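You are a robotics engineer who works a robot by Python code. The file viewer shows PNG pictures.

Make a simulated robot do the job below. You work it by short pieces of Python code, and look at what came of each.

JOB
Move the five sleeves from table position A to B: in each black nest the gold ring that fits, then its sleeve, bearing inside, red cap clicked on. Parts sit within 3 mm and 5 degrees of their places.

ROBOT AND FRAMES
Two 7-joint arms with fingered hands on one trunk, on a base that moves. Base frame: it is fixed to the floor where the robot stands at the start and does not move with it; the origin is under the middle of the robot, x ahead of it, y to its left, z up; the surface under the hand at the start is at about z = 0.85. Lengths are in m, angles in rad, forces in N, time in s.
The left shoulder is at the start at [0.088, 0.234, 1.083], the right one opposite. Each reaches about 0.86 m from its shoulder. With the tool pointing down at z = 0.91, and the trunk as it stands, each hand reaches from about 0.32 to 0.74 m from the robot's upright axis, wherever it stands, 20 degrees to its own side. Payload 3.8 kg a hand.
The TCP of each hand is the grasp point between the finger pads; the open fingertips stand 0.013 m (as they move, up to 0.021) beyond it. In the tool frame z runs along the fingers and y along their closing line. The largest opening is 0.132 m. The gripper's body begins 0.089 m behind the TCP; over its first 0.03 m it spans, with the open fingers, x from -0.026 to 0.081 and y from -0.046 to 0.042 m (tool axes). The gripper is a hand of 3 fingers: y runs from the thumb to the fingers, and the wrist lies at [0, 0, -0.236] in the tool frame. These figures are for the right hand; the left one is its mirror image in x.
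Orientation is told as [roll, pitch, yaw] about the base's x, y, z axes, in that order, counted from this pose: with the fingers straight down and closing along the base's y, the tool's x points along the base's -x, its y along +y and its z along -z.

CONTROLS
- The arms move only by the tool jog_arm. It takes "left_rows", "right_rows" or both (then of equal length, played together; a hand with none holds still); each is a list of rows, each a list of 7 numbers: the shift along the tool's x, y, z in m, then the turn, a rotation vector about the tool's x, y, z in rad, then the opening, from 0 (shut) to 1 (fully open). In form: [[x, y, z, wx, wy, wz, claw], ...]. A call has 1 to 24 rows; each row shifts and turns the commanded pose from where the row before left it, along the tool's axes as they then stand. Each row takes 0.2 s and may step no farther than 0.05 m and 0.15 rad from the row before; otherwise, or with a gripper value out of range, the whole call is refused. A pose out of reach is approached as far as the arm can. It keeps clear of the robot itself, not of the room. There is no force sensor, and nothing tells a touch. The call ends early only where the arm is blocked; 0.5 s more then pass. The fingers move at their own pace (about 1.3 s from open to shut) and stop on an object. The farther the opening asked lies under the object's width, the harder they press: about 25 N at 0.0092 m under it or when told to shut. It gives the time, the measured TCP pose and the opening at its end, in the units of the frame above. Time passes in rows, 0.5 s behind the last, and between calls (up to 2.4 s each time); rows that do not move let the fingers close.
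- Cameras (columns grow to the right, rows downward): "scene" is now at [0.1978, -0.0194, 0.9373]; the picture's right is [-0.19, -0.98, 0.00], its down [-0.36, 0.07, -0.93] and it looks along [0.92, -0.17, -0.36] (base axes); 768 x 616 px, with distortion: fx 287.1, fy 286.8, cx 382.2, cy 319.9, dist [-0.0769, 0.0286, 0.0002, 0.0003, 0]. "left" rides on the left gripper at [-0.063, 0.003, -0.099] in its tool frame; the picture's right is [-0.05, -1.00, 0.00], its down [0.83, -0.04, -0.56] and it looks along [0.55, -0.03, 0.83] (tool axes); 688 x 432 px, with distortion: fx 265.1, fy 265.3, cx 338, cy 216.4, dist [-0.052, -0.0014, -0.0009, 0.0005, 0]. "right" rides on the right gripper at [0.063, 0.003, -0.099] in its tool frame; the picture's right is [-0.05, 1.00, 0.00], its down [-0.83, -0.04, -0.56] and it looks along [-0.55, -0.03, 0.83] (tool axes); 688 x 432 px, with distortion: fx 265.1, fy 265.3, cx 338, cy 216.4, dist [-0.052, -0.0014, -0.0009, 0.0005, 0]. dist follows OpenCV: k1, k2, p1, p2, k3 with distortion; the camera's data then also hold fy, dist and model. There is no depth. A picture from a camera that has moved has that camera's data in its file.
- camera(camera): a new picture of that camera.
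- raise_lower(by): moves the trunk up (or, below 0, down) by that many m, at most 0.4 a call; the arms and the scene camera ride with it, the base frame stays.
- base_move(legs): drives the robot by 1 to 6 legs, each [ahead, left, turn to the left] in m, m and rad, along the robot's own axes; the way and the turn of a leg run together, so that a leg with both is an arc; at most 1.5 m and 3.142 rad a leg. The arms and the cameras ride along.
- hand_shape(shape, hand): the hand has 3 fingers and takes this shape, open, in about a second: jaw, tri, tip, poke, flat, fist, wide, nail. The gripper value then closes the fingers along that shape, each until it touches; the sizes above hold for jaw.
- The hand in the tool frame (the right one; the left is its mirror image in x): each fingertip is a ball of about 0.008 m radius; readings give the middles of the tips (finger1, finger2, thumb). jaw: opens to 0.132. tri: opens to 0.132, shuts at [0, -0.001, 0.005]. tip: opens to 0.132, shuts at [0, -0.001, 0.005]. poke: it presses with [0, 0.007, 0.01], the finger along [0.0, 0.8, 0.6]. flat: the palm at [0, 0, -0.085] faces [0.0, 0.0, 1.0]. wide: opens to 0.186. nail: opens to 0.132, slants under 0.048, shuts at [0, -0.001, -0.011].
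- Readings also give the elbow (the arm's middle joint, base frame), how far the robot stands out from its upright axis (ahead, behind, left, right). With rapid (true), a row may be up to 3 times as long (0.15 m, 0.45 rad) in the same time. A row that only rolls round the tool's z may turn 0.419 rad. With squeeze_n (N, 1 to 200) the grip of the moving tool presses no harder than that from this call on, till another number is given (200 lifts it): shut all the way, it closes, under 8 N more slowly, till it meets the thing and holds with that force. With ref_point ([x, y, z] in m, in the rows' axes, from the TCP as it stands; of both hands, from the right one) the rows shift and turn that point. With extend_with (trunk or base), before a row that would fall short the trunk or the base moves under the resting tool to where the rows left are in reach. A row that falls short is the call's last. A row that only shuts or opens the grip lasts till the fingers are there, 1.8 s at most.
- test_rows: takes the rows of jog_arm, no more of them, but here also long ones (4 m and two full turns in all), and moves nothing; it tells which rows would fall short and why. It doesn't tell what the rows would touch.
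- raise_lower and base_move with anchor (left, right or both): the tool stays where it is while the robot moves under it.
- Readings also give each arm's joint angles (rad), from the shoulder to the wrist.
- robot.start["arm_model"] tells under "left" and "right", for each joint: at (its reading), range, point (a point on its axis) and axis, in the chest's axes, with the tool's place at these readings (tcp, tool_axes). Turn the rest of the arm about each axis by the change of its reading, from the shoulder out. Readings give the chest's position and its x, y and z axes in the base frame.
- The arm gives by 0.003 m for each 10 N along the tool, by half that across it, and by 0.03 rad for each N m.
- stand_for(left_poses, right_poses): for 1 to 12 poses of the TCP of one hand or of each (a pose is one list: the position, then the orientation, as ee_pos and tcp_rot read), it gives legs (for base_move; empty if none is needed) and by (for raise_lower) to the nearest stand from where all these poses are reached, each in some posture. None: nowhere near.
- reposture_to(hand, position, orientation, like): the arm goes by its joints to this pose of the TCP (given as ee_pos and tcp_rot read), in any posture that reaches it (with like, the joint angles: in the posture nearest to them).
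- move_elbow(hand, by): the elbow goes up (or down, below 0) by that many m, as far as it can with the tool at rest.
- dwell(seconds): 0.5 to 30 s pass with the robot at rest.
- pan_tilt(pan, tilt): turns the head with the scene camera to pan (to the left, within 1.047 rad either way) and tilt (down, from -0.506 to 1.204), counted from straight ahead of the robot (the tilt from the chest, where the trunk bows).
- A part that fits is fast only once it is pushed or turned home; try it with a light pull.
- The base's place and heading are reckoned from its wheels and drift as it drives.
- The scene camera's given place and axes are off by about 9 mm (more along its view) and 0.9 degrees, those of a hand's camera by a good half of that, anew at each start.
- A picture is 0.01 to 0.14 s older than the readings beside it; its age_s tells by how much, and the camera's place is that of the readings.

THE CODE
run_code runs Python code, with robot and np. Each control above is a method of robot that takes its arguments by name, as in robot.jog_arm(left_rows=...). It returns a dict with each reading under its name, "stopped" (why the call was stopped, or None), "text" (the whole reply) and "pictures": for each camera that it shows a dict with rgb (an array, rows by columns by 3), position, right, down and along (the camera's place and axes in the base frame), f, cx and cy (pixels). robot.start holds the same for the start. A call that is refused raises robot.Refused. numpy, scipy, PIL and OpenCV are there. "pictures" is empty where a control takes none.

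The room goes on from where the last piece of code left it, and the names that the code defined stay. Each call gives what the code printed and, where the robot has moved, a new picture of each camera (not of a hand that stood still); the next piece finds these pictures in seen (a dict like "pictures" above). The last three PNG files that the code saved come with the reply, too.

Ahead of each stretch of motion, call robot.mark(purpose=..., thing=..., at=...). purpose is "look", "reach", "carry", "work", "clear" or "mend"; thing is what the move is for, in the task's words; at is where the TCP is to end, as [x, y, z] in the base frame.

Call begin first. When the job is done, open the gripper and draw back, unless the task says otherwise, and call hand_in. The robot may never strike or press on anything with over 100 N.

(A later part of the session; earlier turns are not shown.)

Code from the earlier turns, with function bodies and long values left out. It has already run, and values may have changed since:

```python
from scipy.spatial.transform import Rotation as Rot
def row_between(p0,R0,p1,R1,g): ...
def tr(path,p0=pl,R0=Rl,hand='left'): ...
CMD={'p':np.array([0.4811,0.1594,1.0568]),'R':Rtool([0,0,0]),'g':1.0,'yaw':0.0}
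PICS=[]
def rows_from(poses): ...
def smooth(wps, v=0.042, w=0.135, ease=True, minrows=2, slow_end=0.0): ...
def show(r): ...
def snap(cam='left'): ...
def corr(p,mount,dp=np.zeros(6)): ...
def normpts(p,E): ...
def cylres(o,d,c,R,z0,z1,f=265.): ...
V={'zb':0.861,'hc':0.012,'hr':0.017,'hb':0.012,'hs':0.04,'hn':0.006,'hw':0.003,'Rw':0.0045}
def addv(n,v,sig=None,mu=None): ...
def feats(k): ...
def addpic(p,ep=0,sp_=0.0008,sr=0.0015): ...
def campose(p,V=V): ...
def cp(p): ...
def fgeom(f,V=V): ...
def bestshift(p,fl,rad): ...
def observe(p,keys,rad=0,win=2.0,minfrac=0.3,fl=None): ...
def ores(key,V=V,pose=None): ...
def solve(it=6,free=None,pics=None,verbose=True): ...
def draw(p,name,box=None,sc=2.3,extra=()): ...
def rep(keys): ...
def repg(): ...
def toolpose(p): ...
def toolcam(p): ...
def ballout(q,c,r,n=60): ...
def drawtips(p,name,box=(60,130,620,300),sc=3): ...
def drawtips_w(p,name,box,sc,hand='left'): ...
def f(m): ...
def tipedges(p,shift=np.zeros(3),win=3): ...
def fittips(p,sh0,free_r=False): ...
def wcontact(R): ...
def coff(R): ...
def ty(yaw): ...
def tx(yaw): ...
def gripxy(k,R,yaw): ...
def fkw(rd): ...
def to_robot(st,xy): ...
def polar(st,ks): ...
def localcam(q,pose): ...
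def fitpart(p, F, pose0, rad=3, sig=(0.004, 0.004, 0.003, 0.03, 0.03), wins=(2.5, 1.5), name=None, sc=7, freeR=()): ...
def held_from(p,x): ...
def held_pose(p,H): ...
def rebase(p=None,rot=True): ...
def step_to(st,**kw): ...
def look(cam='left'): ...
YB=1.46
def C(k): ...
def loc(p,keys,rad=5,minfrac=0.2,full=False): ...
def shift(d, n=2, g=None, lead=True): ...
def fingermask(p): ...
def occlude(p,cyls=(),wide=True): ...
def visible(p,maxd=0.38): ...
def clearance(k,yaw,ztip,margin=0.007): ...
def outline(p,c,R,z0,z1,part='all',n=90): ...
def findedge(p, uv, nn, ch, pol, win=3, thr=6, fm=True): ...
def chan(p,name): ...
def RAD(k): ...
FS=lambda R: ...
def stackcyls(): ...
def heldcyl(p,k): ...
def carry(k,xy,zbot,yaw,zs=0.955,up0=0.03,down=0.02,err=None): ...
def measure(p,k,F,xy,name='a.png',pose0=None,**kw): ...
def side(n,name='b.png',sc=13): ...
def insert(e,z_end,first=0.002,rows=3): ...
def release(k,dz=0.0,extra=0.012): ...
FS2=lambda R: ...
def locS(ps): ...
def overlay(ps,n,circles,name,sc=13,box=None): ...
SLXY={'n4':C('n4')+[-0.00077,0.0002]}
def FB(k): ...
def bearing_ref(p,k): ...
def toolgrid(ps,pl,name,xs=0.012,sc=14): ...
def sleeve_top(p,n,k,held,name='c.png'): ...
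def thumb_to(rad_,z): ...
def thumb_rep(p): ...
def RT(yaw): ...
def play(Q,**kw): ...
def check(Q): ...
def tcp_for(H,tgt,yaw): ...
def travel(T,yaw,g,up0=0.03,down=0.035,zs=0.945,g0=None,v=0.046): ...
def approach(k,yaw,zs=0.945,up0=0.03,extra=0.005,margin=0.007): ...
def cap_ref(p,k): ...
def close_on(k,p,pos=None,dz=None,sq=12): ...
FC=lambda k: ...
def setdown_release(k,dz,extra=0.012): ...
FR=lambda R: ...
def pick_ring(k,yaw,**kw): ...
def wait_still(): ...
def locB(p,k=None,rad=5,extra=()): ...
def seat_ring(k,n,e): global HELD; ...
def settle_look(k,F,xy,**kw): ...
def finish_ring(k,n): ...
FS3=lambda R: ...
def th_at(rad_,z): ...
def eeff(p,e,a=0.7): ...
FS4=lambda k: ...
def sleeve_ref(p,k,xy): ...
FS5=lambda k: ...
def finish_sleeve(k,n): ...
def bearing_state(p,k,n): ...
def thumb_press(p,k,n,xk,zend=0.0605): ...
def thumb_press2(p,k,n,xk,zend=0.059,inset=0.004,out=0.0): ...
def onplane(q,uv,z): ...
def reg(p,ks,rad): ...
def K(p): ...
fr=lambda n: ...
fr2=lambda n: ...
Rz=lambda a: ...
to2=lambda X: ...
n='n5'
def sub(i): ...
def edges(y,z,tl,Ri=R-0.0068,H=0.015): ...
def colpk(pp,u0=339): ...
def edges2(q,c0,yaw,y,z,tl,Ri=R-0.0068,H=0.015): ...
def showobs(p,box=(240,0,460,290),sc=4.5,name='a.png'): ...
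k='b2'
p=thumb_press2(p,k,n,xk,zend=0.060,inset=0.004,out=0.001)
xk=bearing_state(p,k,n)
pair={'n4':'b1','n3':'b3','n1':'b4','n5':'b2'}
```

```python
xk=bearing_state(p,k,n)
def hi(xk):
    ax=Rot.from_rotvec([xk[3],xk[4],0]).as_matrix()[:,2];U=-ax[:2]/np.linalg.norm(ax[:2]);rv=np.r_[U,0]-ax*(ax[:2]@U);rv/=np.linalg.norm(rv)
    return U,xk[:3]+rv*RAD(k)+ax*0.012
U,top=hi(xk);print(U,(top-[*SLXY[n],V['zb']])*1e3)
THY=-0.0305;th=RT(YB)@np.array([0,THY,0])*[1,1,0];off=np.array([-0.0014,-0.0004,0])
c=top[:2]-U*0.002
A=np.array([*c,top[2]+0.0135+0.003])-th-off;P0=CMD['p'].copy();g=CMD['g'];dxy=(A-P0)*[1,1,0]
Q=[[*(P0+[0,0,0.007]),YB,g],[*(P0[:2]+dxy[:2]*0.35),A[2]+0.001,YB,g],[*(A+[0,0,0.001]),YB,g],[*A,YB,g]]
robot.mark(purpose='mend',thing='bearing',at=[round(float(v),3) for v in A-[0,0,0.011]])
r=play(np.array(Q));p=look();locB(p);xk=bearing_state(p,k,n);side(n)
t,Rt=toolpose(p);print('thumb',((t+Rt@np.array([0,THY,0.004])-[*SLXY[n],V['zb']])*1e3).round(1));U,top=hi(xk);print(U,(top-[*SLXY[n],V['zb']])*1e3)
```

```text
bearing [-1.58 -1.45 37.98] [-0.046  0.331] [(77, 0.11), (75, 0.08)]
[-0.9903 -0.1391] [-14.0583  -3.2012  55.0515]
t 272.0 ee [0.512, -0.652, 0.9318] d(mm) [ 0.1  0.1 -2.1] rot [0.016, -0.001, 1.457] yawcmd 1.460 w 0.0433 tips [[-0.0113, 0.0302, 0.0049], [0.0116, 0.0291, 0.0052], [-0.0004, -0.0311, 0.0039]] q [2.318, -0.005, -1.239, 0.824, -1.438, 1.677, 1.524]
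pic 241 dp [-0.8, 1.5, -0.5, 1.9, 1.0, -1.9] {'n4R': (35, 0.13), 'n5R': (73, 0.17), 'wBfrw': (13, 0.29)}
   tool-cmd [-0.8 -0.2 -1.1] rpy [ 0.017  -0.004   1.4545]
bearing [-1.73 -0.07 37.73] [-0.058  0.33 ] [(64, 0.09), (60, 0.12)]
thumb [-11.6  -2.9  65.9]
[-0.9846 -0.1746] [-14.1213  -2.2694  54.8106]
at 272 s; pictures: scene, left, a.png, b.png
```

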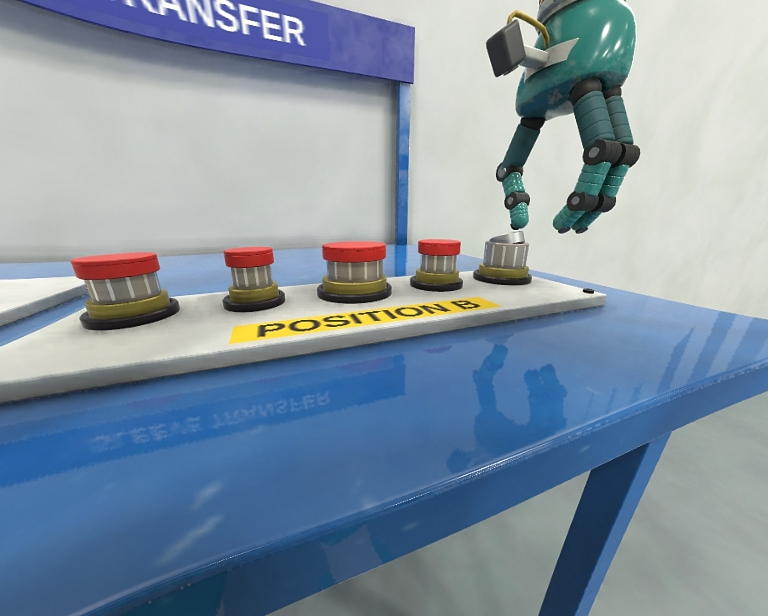

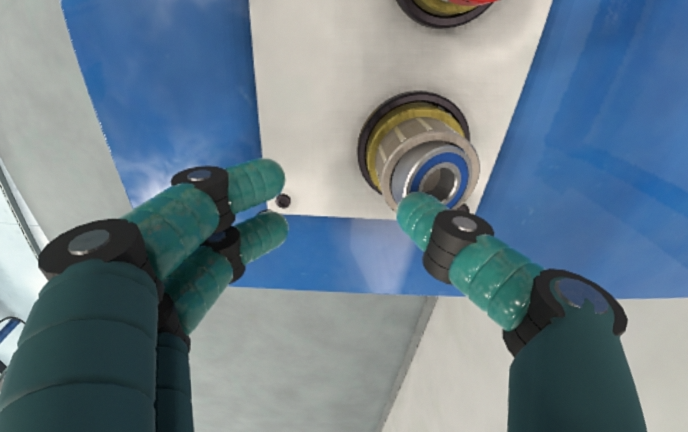

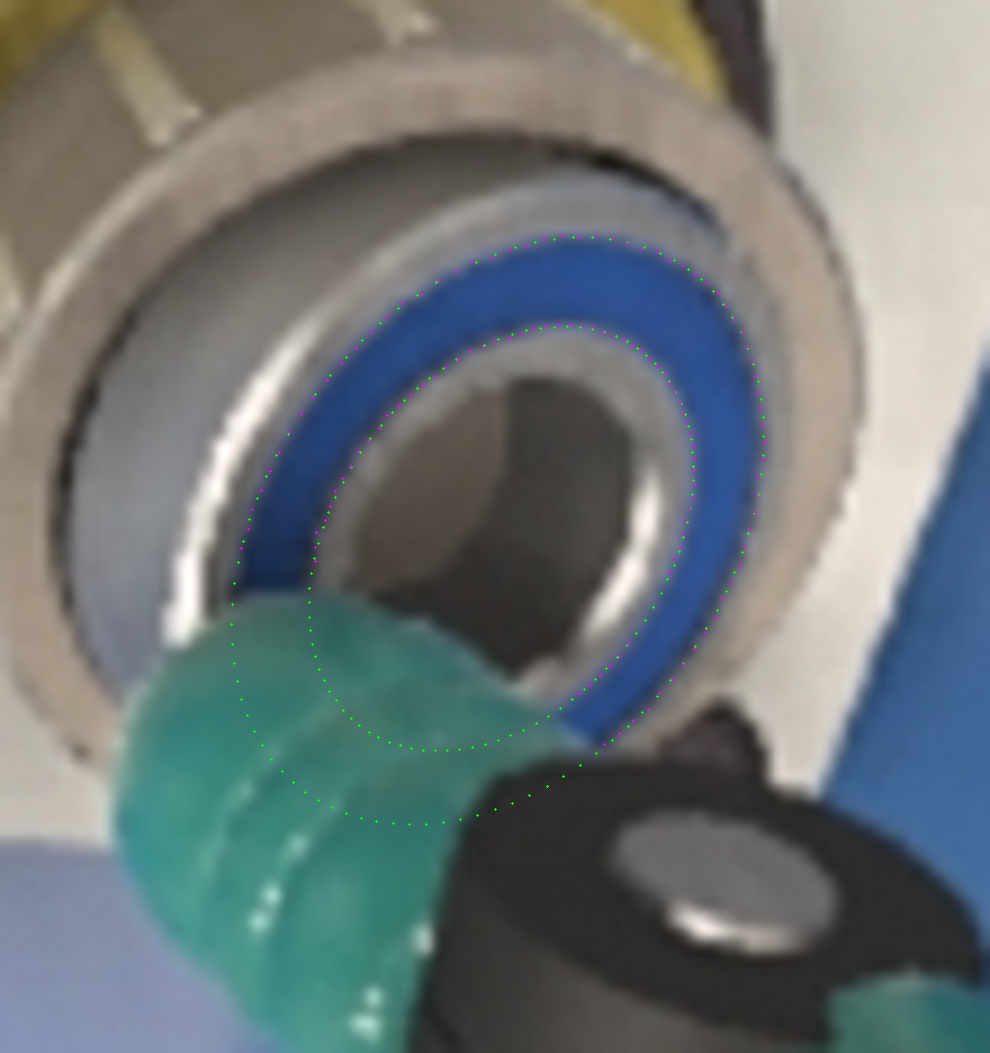

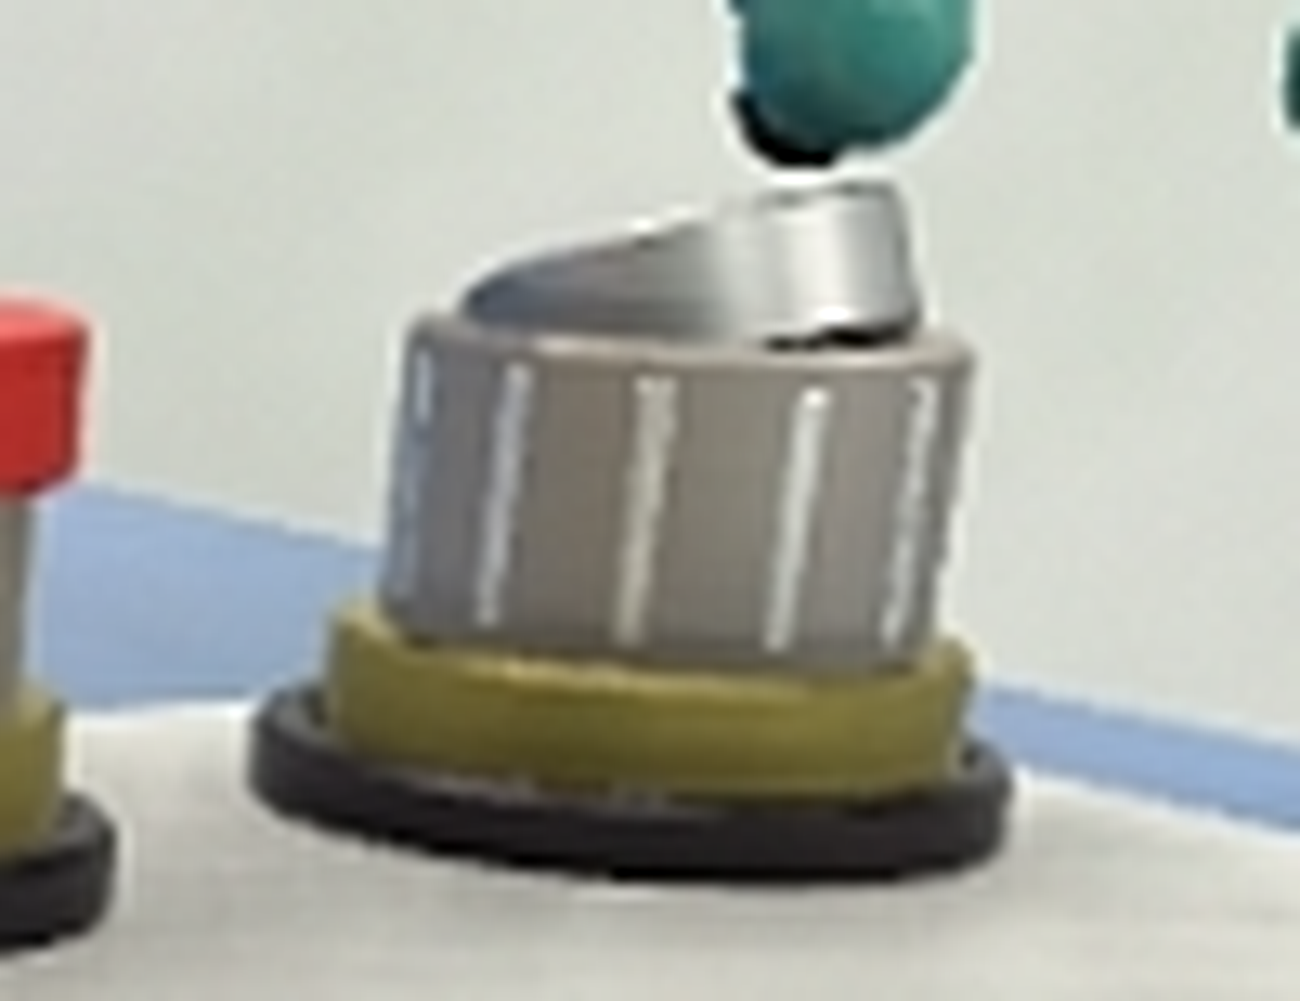

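```python
P0=CMD['p'].copy();a0=P0+[-0.003,0.0003,-0.002]
Q=[[*a0,YB,g]]+[[*(a0+np.array([-0.0022,-0.0003,-0.0068])*s),YB,g] for s in (0.25,0.5,0.75,1.0)]
r=play(np.array(Q));p=look();locB(p);xk=bearing_state(p,k,n);side(n)
t,Rt=toolpose(p);print('thumb',((t+Rt@np.array([0,THY,0.004])-[*SLXY[n],V['zb']])*1e3).round(1))
```

```text
t 273.4 ee [0.5052, -0.653, 0.9237] d(mm) [-1.5 -0.9 -1.4] rot [0.018, -0.003, 1.456] yawcmd 1.460 w 0.0435 tips [[-0.0113, 0.0302, 0.0049], [0.0116, 0.0291, 0.0052], [-0.0004, -0.0311, 0.0039]] q [2.306, -0.009, -1.246, 0.848, -1.442, 1.663, 1.545]
pic 243 dp [-0.1, 0.8, 0.7, 0.3, 0.2, -2.0] {'n4R': (32, 0.23), 'n5R': (55, 0.2), 'wBfrw': (8, 0.19)}
   tool-cmd [-1.7 -0.9  0.1] rpy [ 0.0158 -0.0052  1.4545]
bearing [-1.02  0.36 29.21] [0.002 0.002] [(68, 0.08), (72, 0.08)]
thumb [-17.7  -3.5  58.3]
at 273 s; pictures: scene, left, a.png, b.png
```

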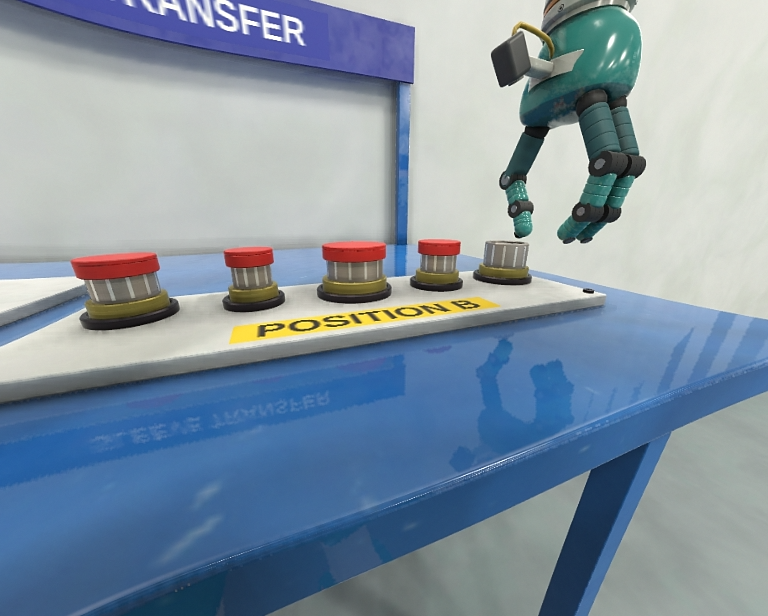

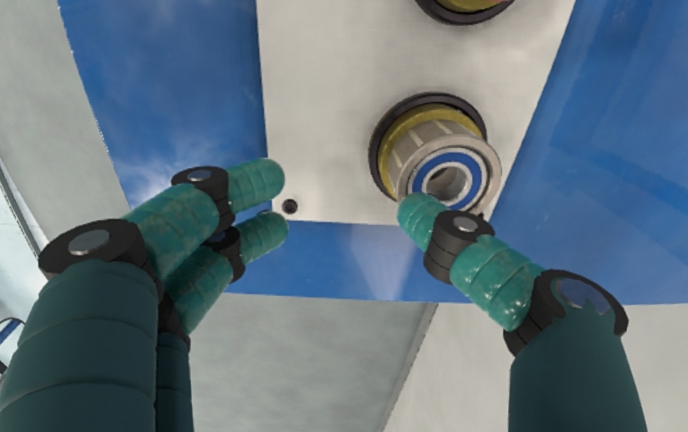

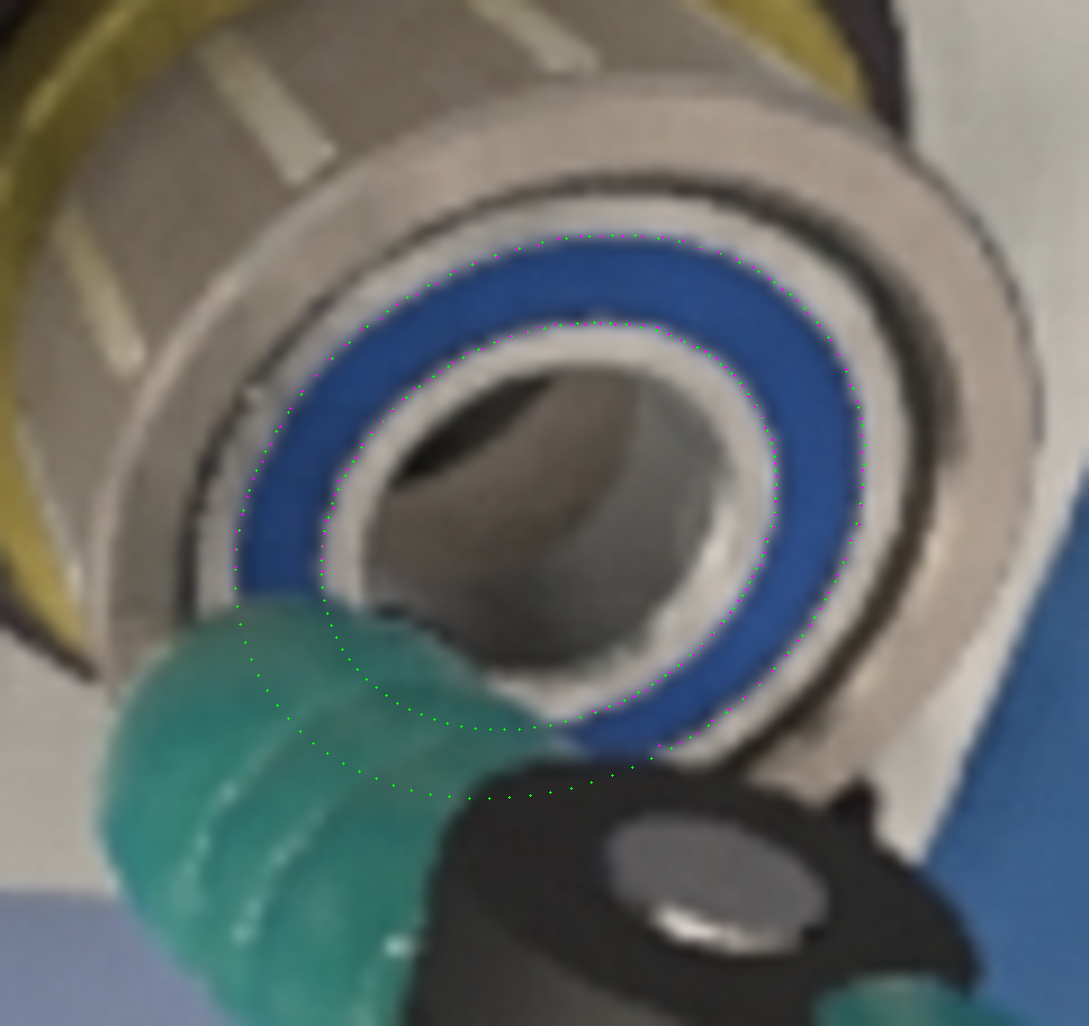

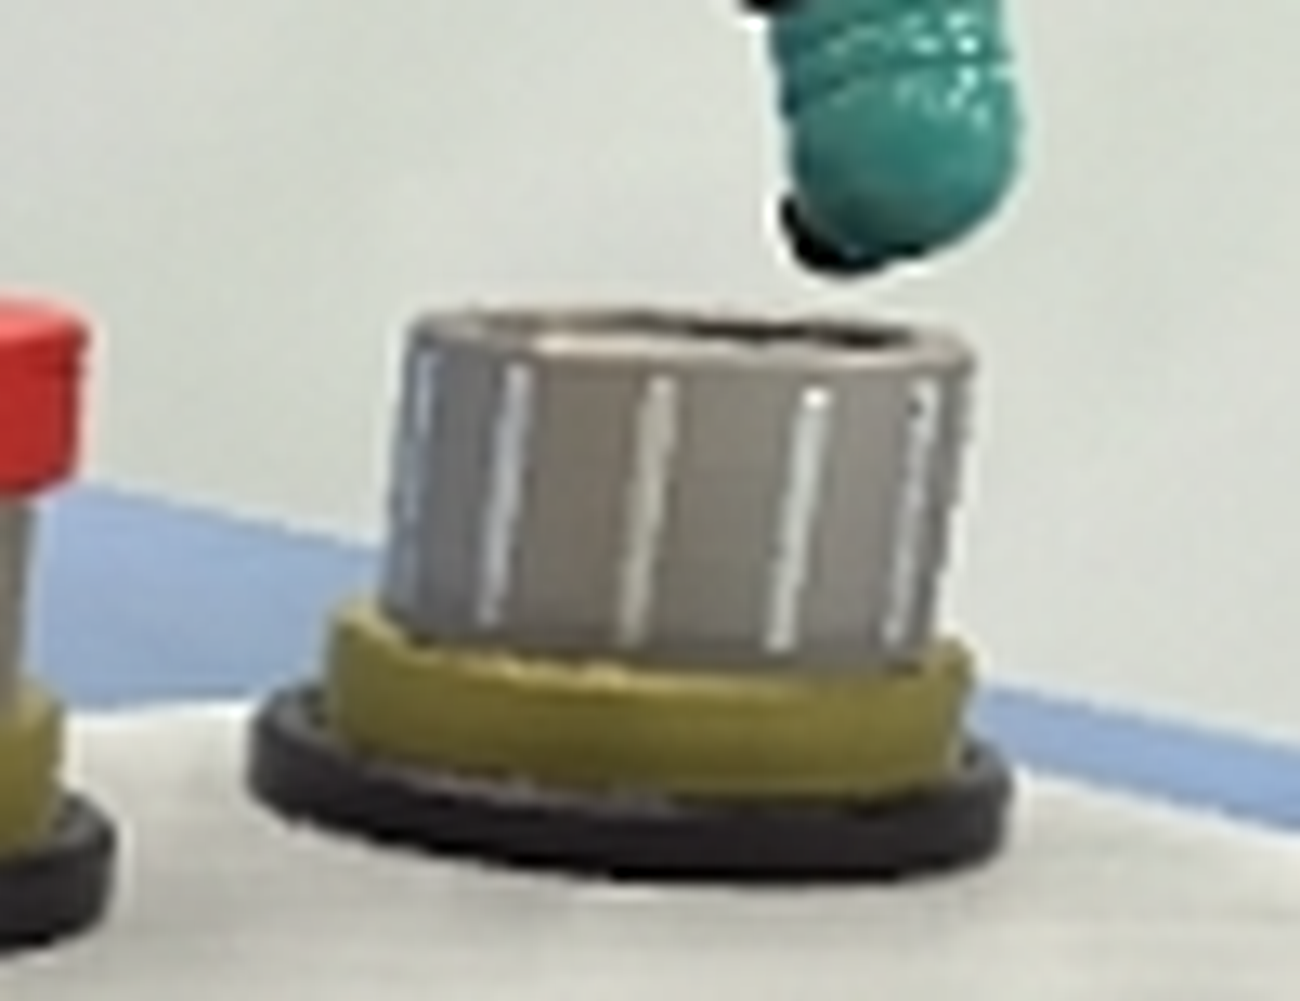

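```python
xs,info=fitpart(p,FS5('s3'),[*SLXY[n],V['zb']+0.0062,0,0],sig=(.004,.004,.00001,.0001,.0001),rad=1,wins=(3,2,1.5),name='b.png');print((xs[:2]-SLXY[n])*1e3,(xs[:2]-C(n))*1e3,info)
xs2,info=fitpart(p,FS5('s3'),[*SLXY[n],V['zb']+0.0062,0,0],sig=(.004,.004,.002,.0001,.0001),rad=1,wins=(3,2,1.5));print((xs2[:3]-[*SLXY[n],V['zb']])*1e3,info)
SL_old=SLXY[n].copy();SLXY[n]=(xs[:2]*0.6+SL_old*0.4)
k='c3';R=RAD(k)
p=approach(k,1.3,up0=0.02,extra=0.0012,zs=0.955)
x=cap_ref(p,k)
```

```text
[-0.526   0.3818] [-0.6169 -0.5503] [(36, 0.31), (34, 0.79), (20, 0.2)]
[-1.1203  0.812   7.7103] [(35, 0.22), (34, 0.28), (17, 0.66)]
clearance (9, None)
25 rows None
t 279.2 ee [0.7543, 0.1716, 0.8776] d(mm) [-2.1  0.1 -0.3] rot [0.023, -0.003, 1.303] yawcmd 1.300 w 0.0643 tips [[-0.0118, 0.0404, 0.0049], [0.0124, 0.0405, 0.0047], [-0.0004, -0.0423, 0.004]] q [1.353, 1.871, -1.11, 1.29, -1.248, 1.442, -0.168]
pic 245 dp [0.7, 0.9, -0.1, 0.1, 0.8, 1.2] {'c3R': (121, 0.15), 'wAflw': (27, 0.52)}
   tool-cmd [-1.8 -0.1 -0. ] rpy [ 0.0207 -0.0028  1.3043]
part in tool [ 0.4 -2.  15.4] tool above board 15.5
cap [756.2  170.68 862.36   0.1   -0.02  25.82  25.3 ] [(108, 0.18), (26, 0.32)]
at 279 s; pictures: scene, left, b.png
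```

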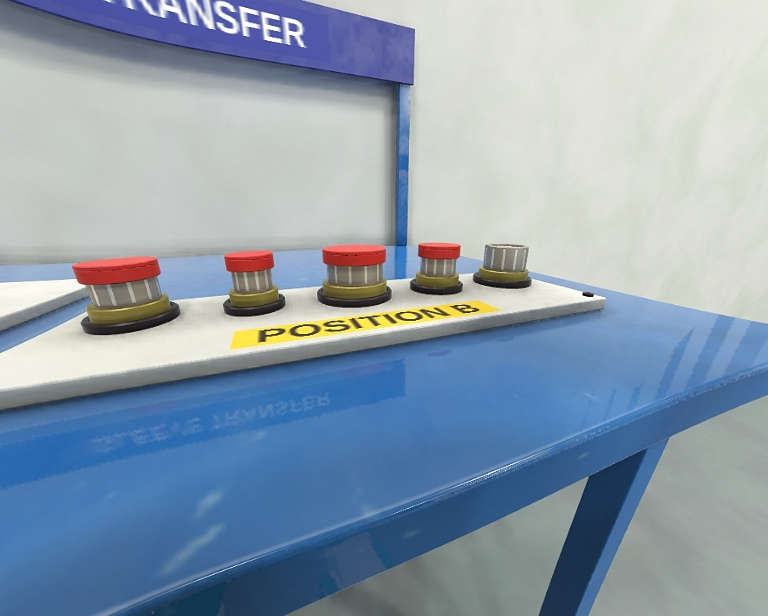

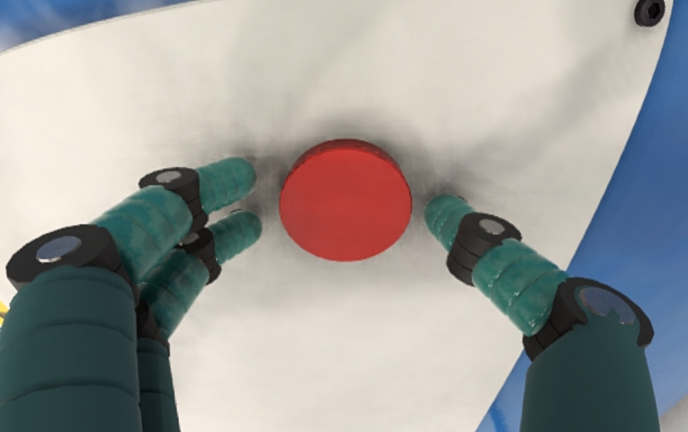

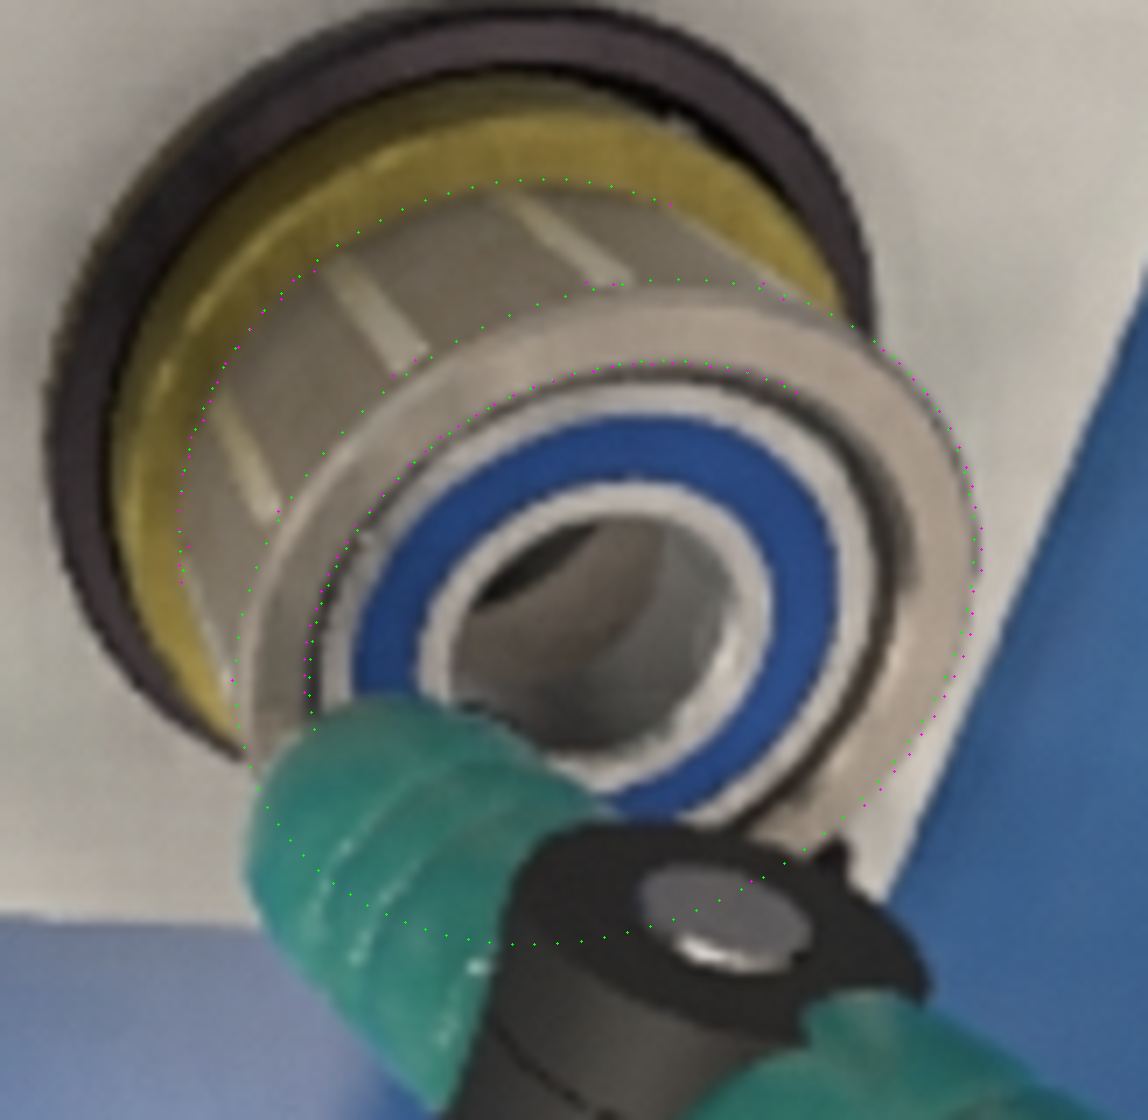

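```python
xy=x[:2].copy()
p=close_on(k,p,pos=xy,dz=-0.001,sq=12)
x,e=measure(p,k,FC(k),xy,pose0=[*xy,V['zb'],0,0],sc=7);HELD=held_from(p,x);print(HELD)
```

```text
correction [ 2.2 -0.9 -1. ]
t 280.7 ee [0.7553, 0.1709, 0.8755] d(mm) [-3.3  0.3 -1.4] rot [0.021, -0.003, 1.303] yawcmd 1.300 w 0.0446 tips [[-0.0121, 0.0311, 0.0048], [0.0123, 0.031, 0.0061], [0.0, -0.0313, 0.0035]] q [1.353, 1.869, -1.11, 1.288, -1.25, 1.44, -0.168]
expected width 0.0454
pic 246 dp [1.6, -0.1, -1.2, -0.0, 0.5, -0.0] {'wAflw': (25, 0.52)}
   tool-cmd [-2.6  0.3 -0.2] rpy [ 0.0197 -0.0037  1.3041]
tool above board 14.3
[(76, 0.16), (26, 0.26)] part-target [-0.73  0.12 -0.9 ] tilt [-13.  25.] in tool [ 0.3  0.2 15.2] [-23.  -1.]
(array([0.0003, 0.0002, 0.0152]), array([-0.023 , -0.001 , -0.9997]))
at 281 s; pictures: scene, left, a.png
```

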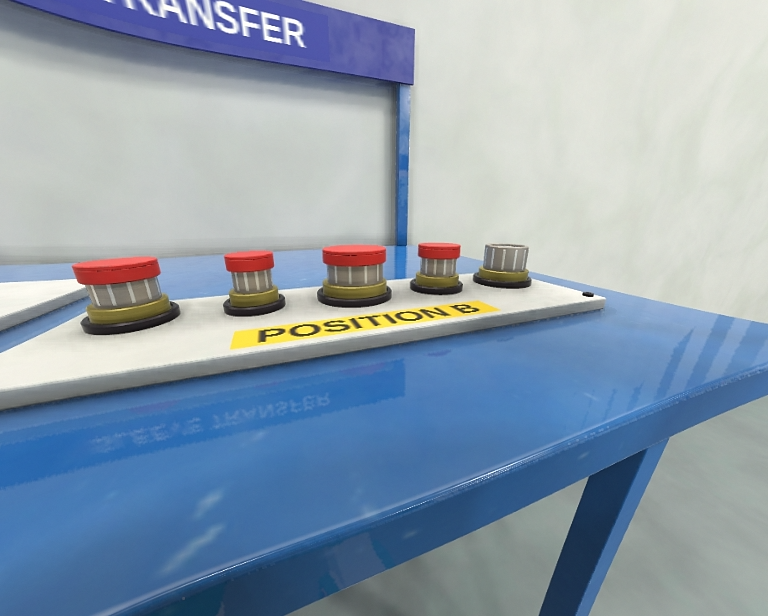

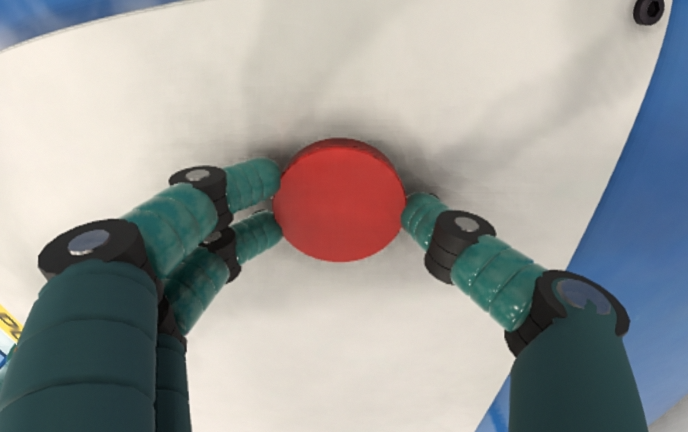

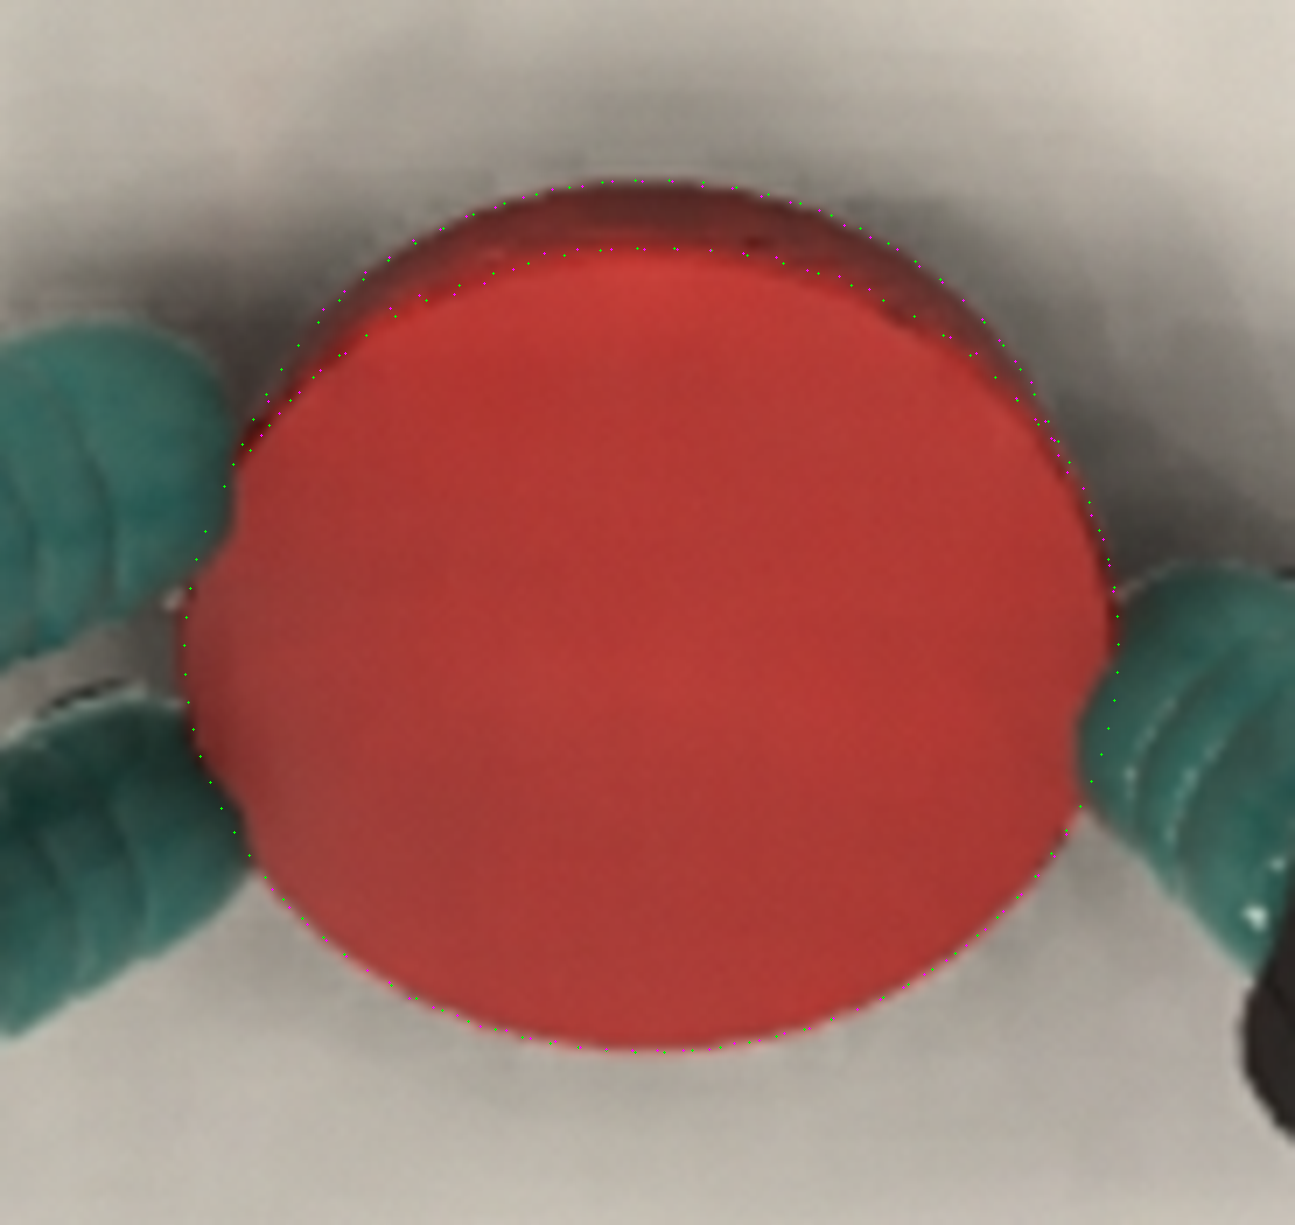

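```python
x,e=measure(p,k,FC(k),xy,pose0=[*xy,V['zb'],0,0],sig=(.004,.004,.0002,.005,.005),name=None);HELD=held_from(p,x);print(HELD)
p=carry(k,SLXY[n],0.0475,YB,zs=0.952,up0=0.03,down=0.016,err=np.array([-0.0021,-0.0002,-0.0006]))
x,e=measure(p,k,FC(k),SLXY[n],sc=7);side(n)
```

```text
[(78, 0.16), (25, 0.33)] part-target [-0.73  0.18 -0.8 ] tilt [-10.  24.] in tool [ 0.2  0.2 15.1] [-20.  -1.]
(array([0.0002, 0.0002, 0.0151]), array([-0.0196, -0.001 , -0.9998]))
24 rows None
t 286.0 ee [0.5536, -0.6507, 0.9233] d(mm) [-1.6  1.6 -2.2] rot [0.015, -0.004, 1.457] yawcmd 1.460 w 0.0445 tips [[-0.0112, 0.0289, 0.0043], [0.0122, 0.0299, 0.0051], [0.0, -0.0313, 0.0035]] q [2.286, -0.035, -1.223, 0.654, -1.496, 1.684, 1.372]
pic 247 dp [0.8, 0.0, -0.4, -0.1, -0.4, -0.6] {'n4R': (37, 0.17), 'n5R': (62, 0.24)}
   tool-cmd [-2.4  1.1 -1.8] rpy [ 0.0162 -0.0043  1.4563]
[(68, 0.13), (21, 0.63)] part-target [ 0.36  1.23 46.4 ] tilt [19. -2.] in tool [ 0.3 -0.4 15. ] [15. 16.]
at 286 s; pictures: scene, left, a.png, b.png
```

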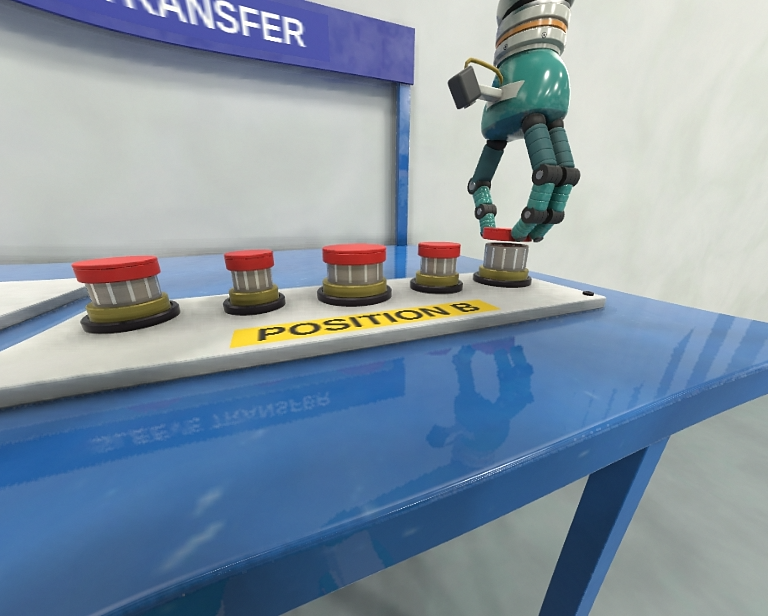

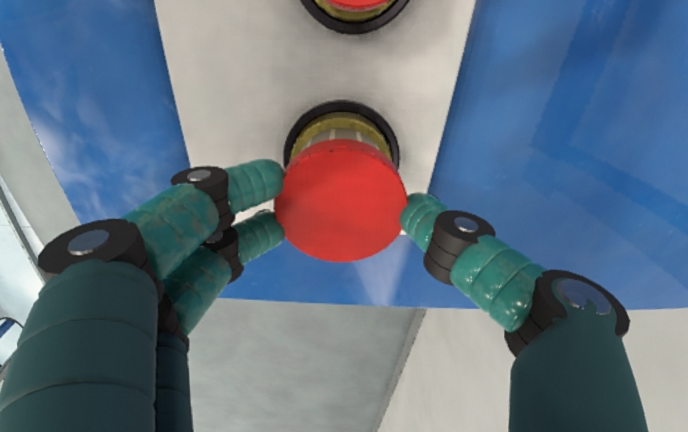

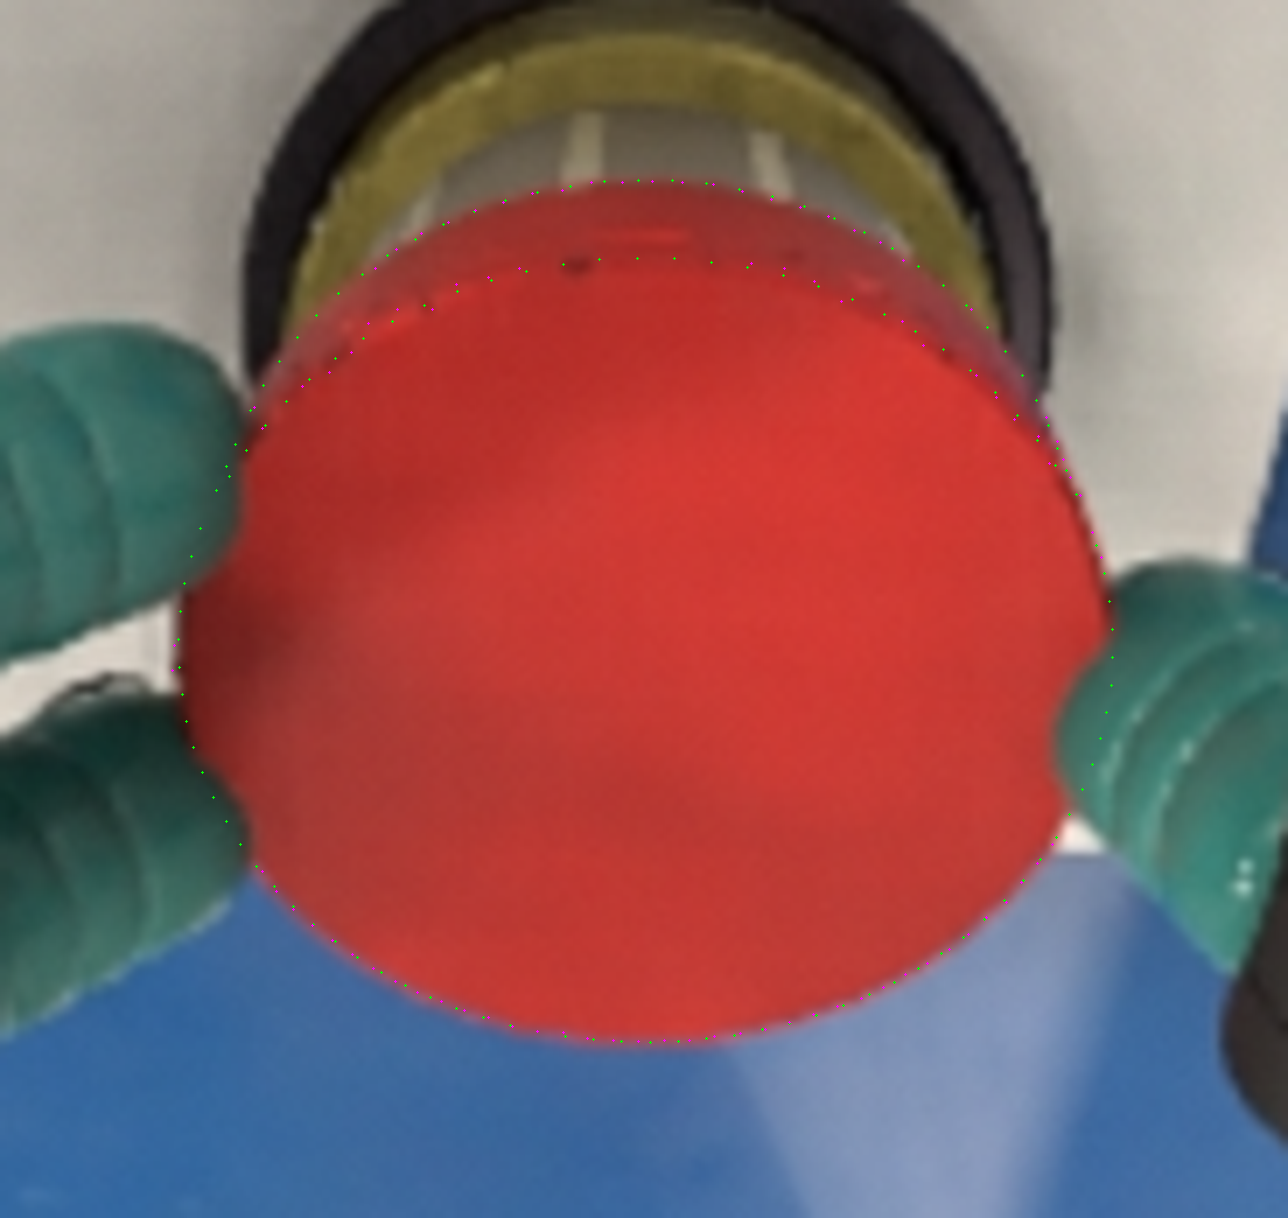

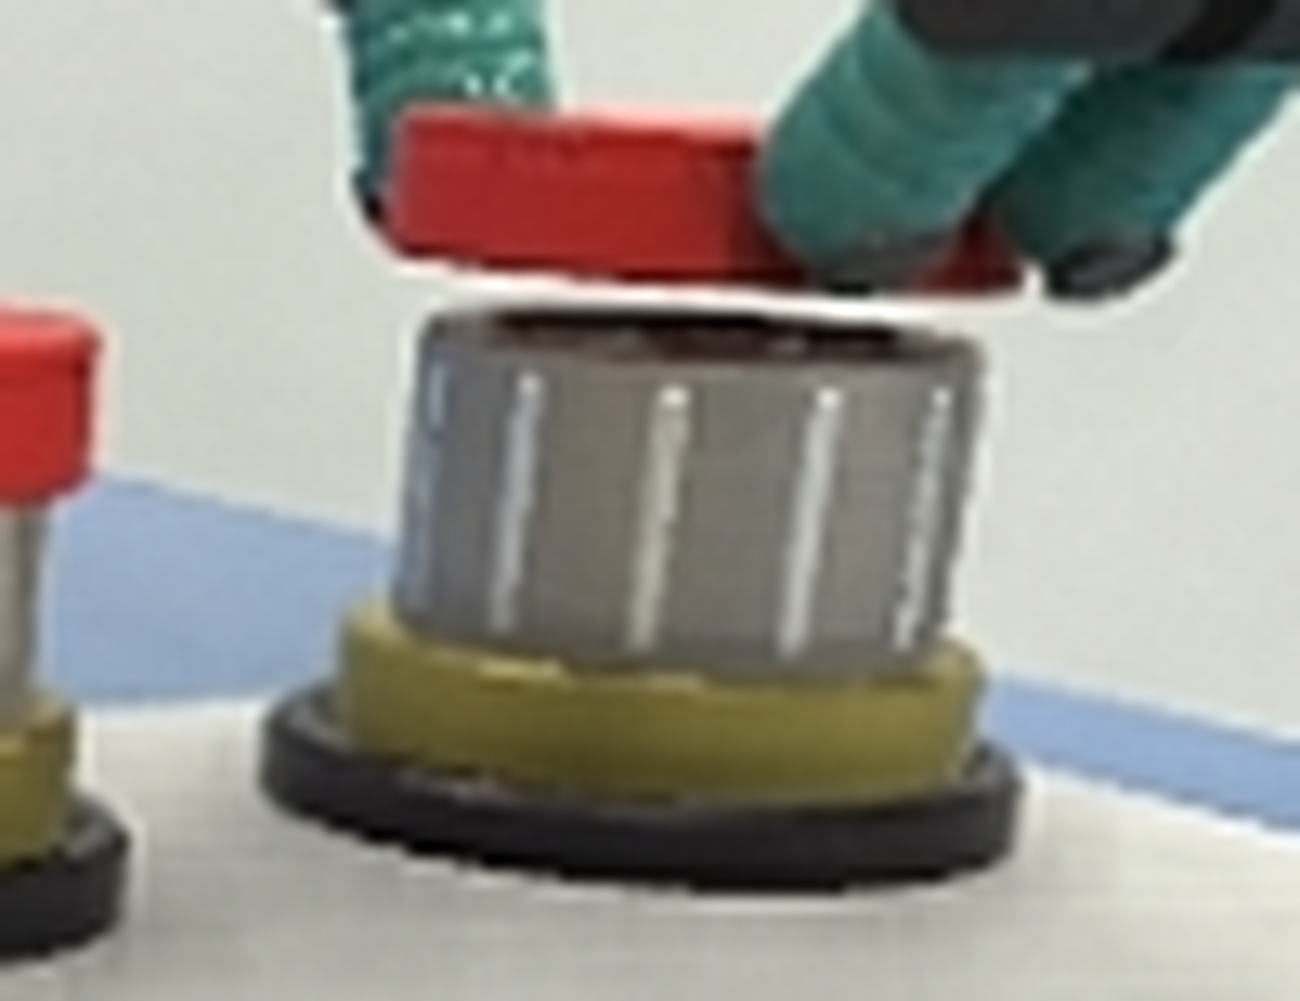

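```python
for sg in ((.004,.004,.0005,.01,.01),): x_,e_=measure(p,k,FC(k)[:1],SLXY[n],name=None,sig=sg)
xs,info=fitpart(p,FS5('s3')[2:],[*SLXY[n],V['zb']+0.0062,0,0],sig=(.001,.001,.00001,.0001,.0001),rad=0,wins=(2,1.5));print('sleeve',(xs[:2]-SLXY[n])*1e3,info)
r=insert(np.array([0.0002,0.0007,e[2]]),0.0430,first=0.0015,rows=1)
p=look();locB(p,k);x,e=measure(p,k,FC(k),SLXY[n],sc=7);side(n)
xs,info=fitpart(p,FS5('s3')[2:],[*SLXY[n],V['zb']+0.0062,0,0],sig=(.001,.001,.00001,.0001,.0001),rad=0,wins=(2,1.5));print('sleeve',(xs[:2]-SLXY[n])*1e3,info)
```

```text
[(68, 0.09)] part-target [ 0.32  1.44 46.8 ] tilt [36. -6.] in tool [ 0.1 -0.3 14.6] [32. 18.]
sleeve [ 0.2099 -0.2369] [(26, 0.31)]
t 286.6 ee [0.5538, -0.653, 0.92] d(mm) [-1.2  0.  -2.1] rot [0.015, -0.004, 1.457] yawcmd 1.460 w 0.0445 tips [[-0.0112, 0.0289, 0.0043], [0.0122, 0.0299, 0.0051], [0.0, -0.0313, 0.0035]] q [2.283, -0.038, -1.227, 0.651, -1.497, 1.679, 1.368]
pic 249 dp [-0.4, -0.8, 0.4, -0.6, 0.2, -1.3] {'n4R': (35, 0.13), 'n5R': (60, 0.17)}
   tool-cmd [-1.8  0.9 -2.8] rpy [ 0.0147 -0.0044  1.4561]
[(67, 0.15), (18, 0.47)] part-target [ 0.72  0.34 41.96] tilt [17. -9.] in tool [ 0.3 -0.3 15. ] [13. 21.]
sleeve [-0.0278  0.2218] [(22, 0.22)]
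at 287 s; pictures: scene, left, a.png, b.png
```

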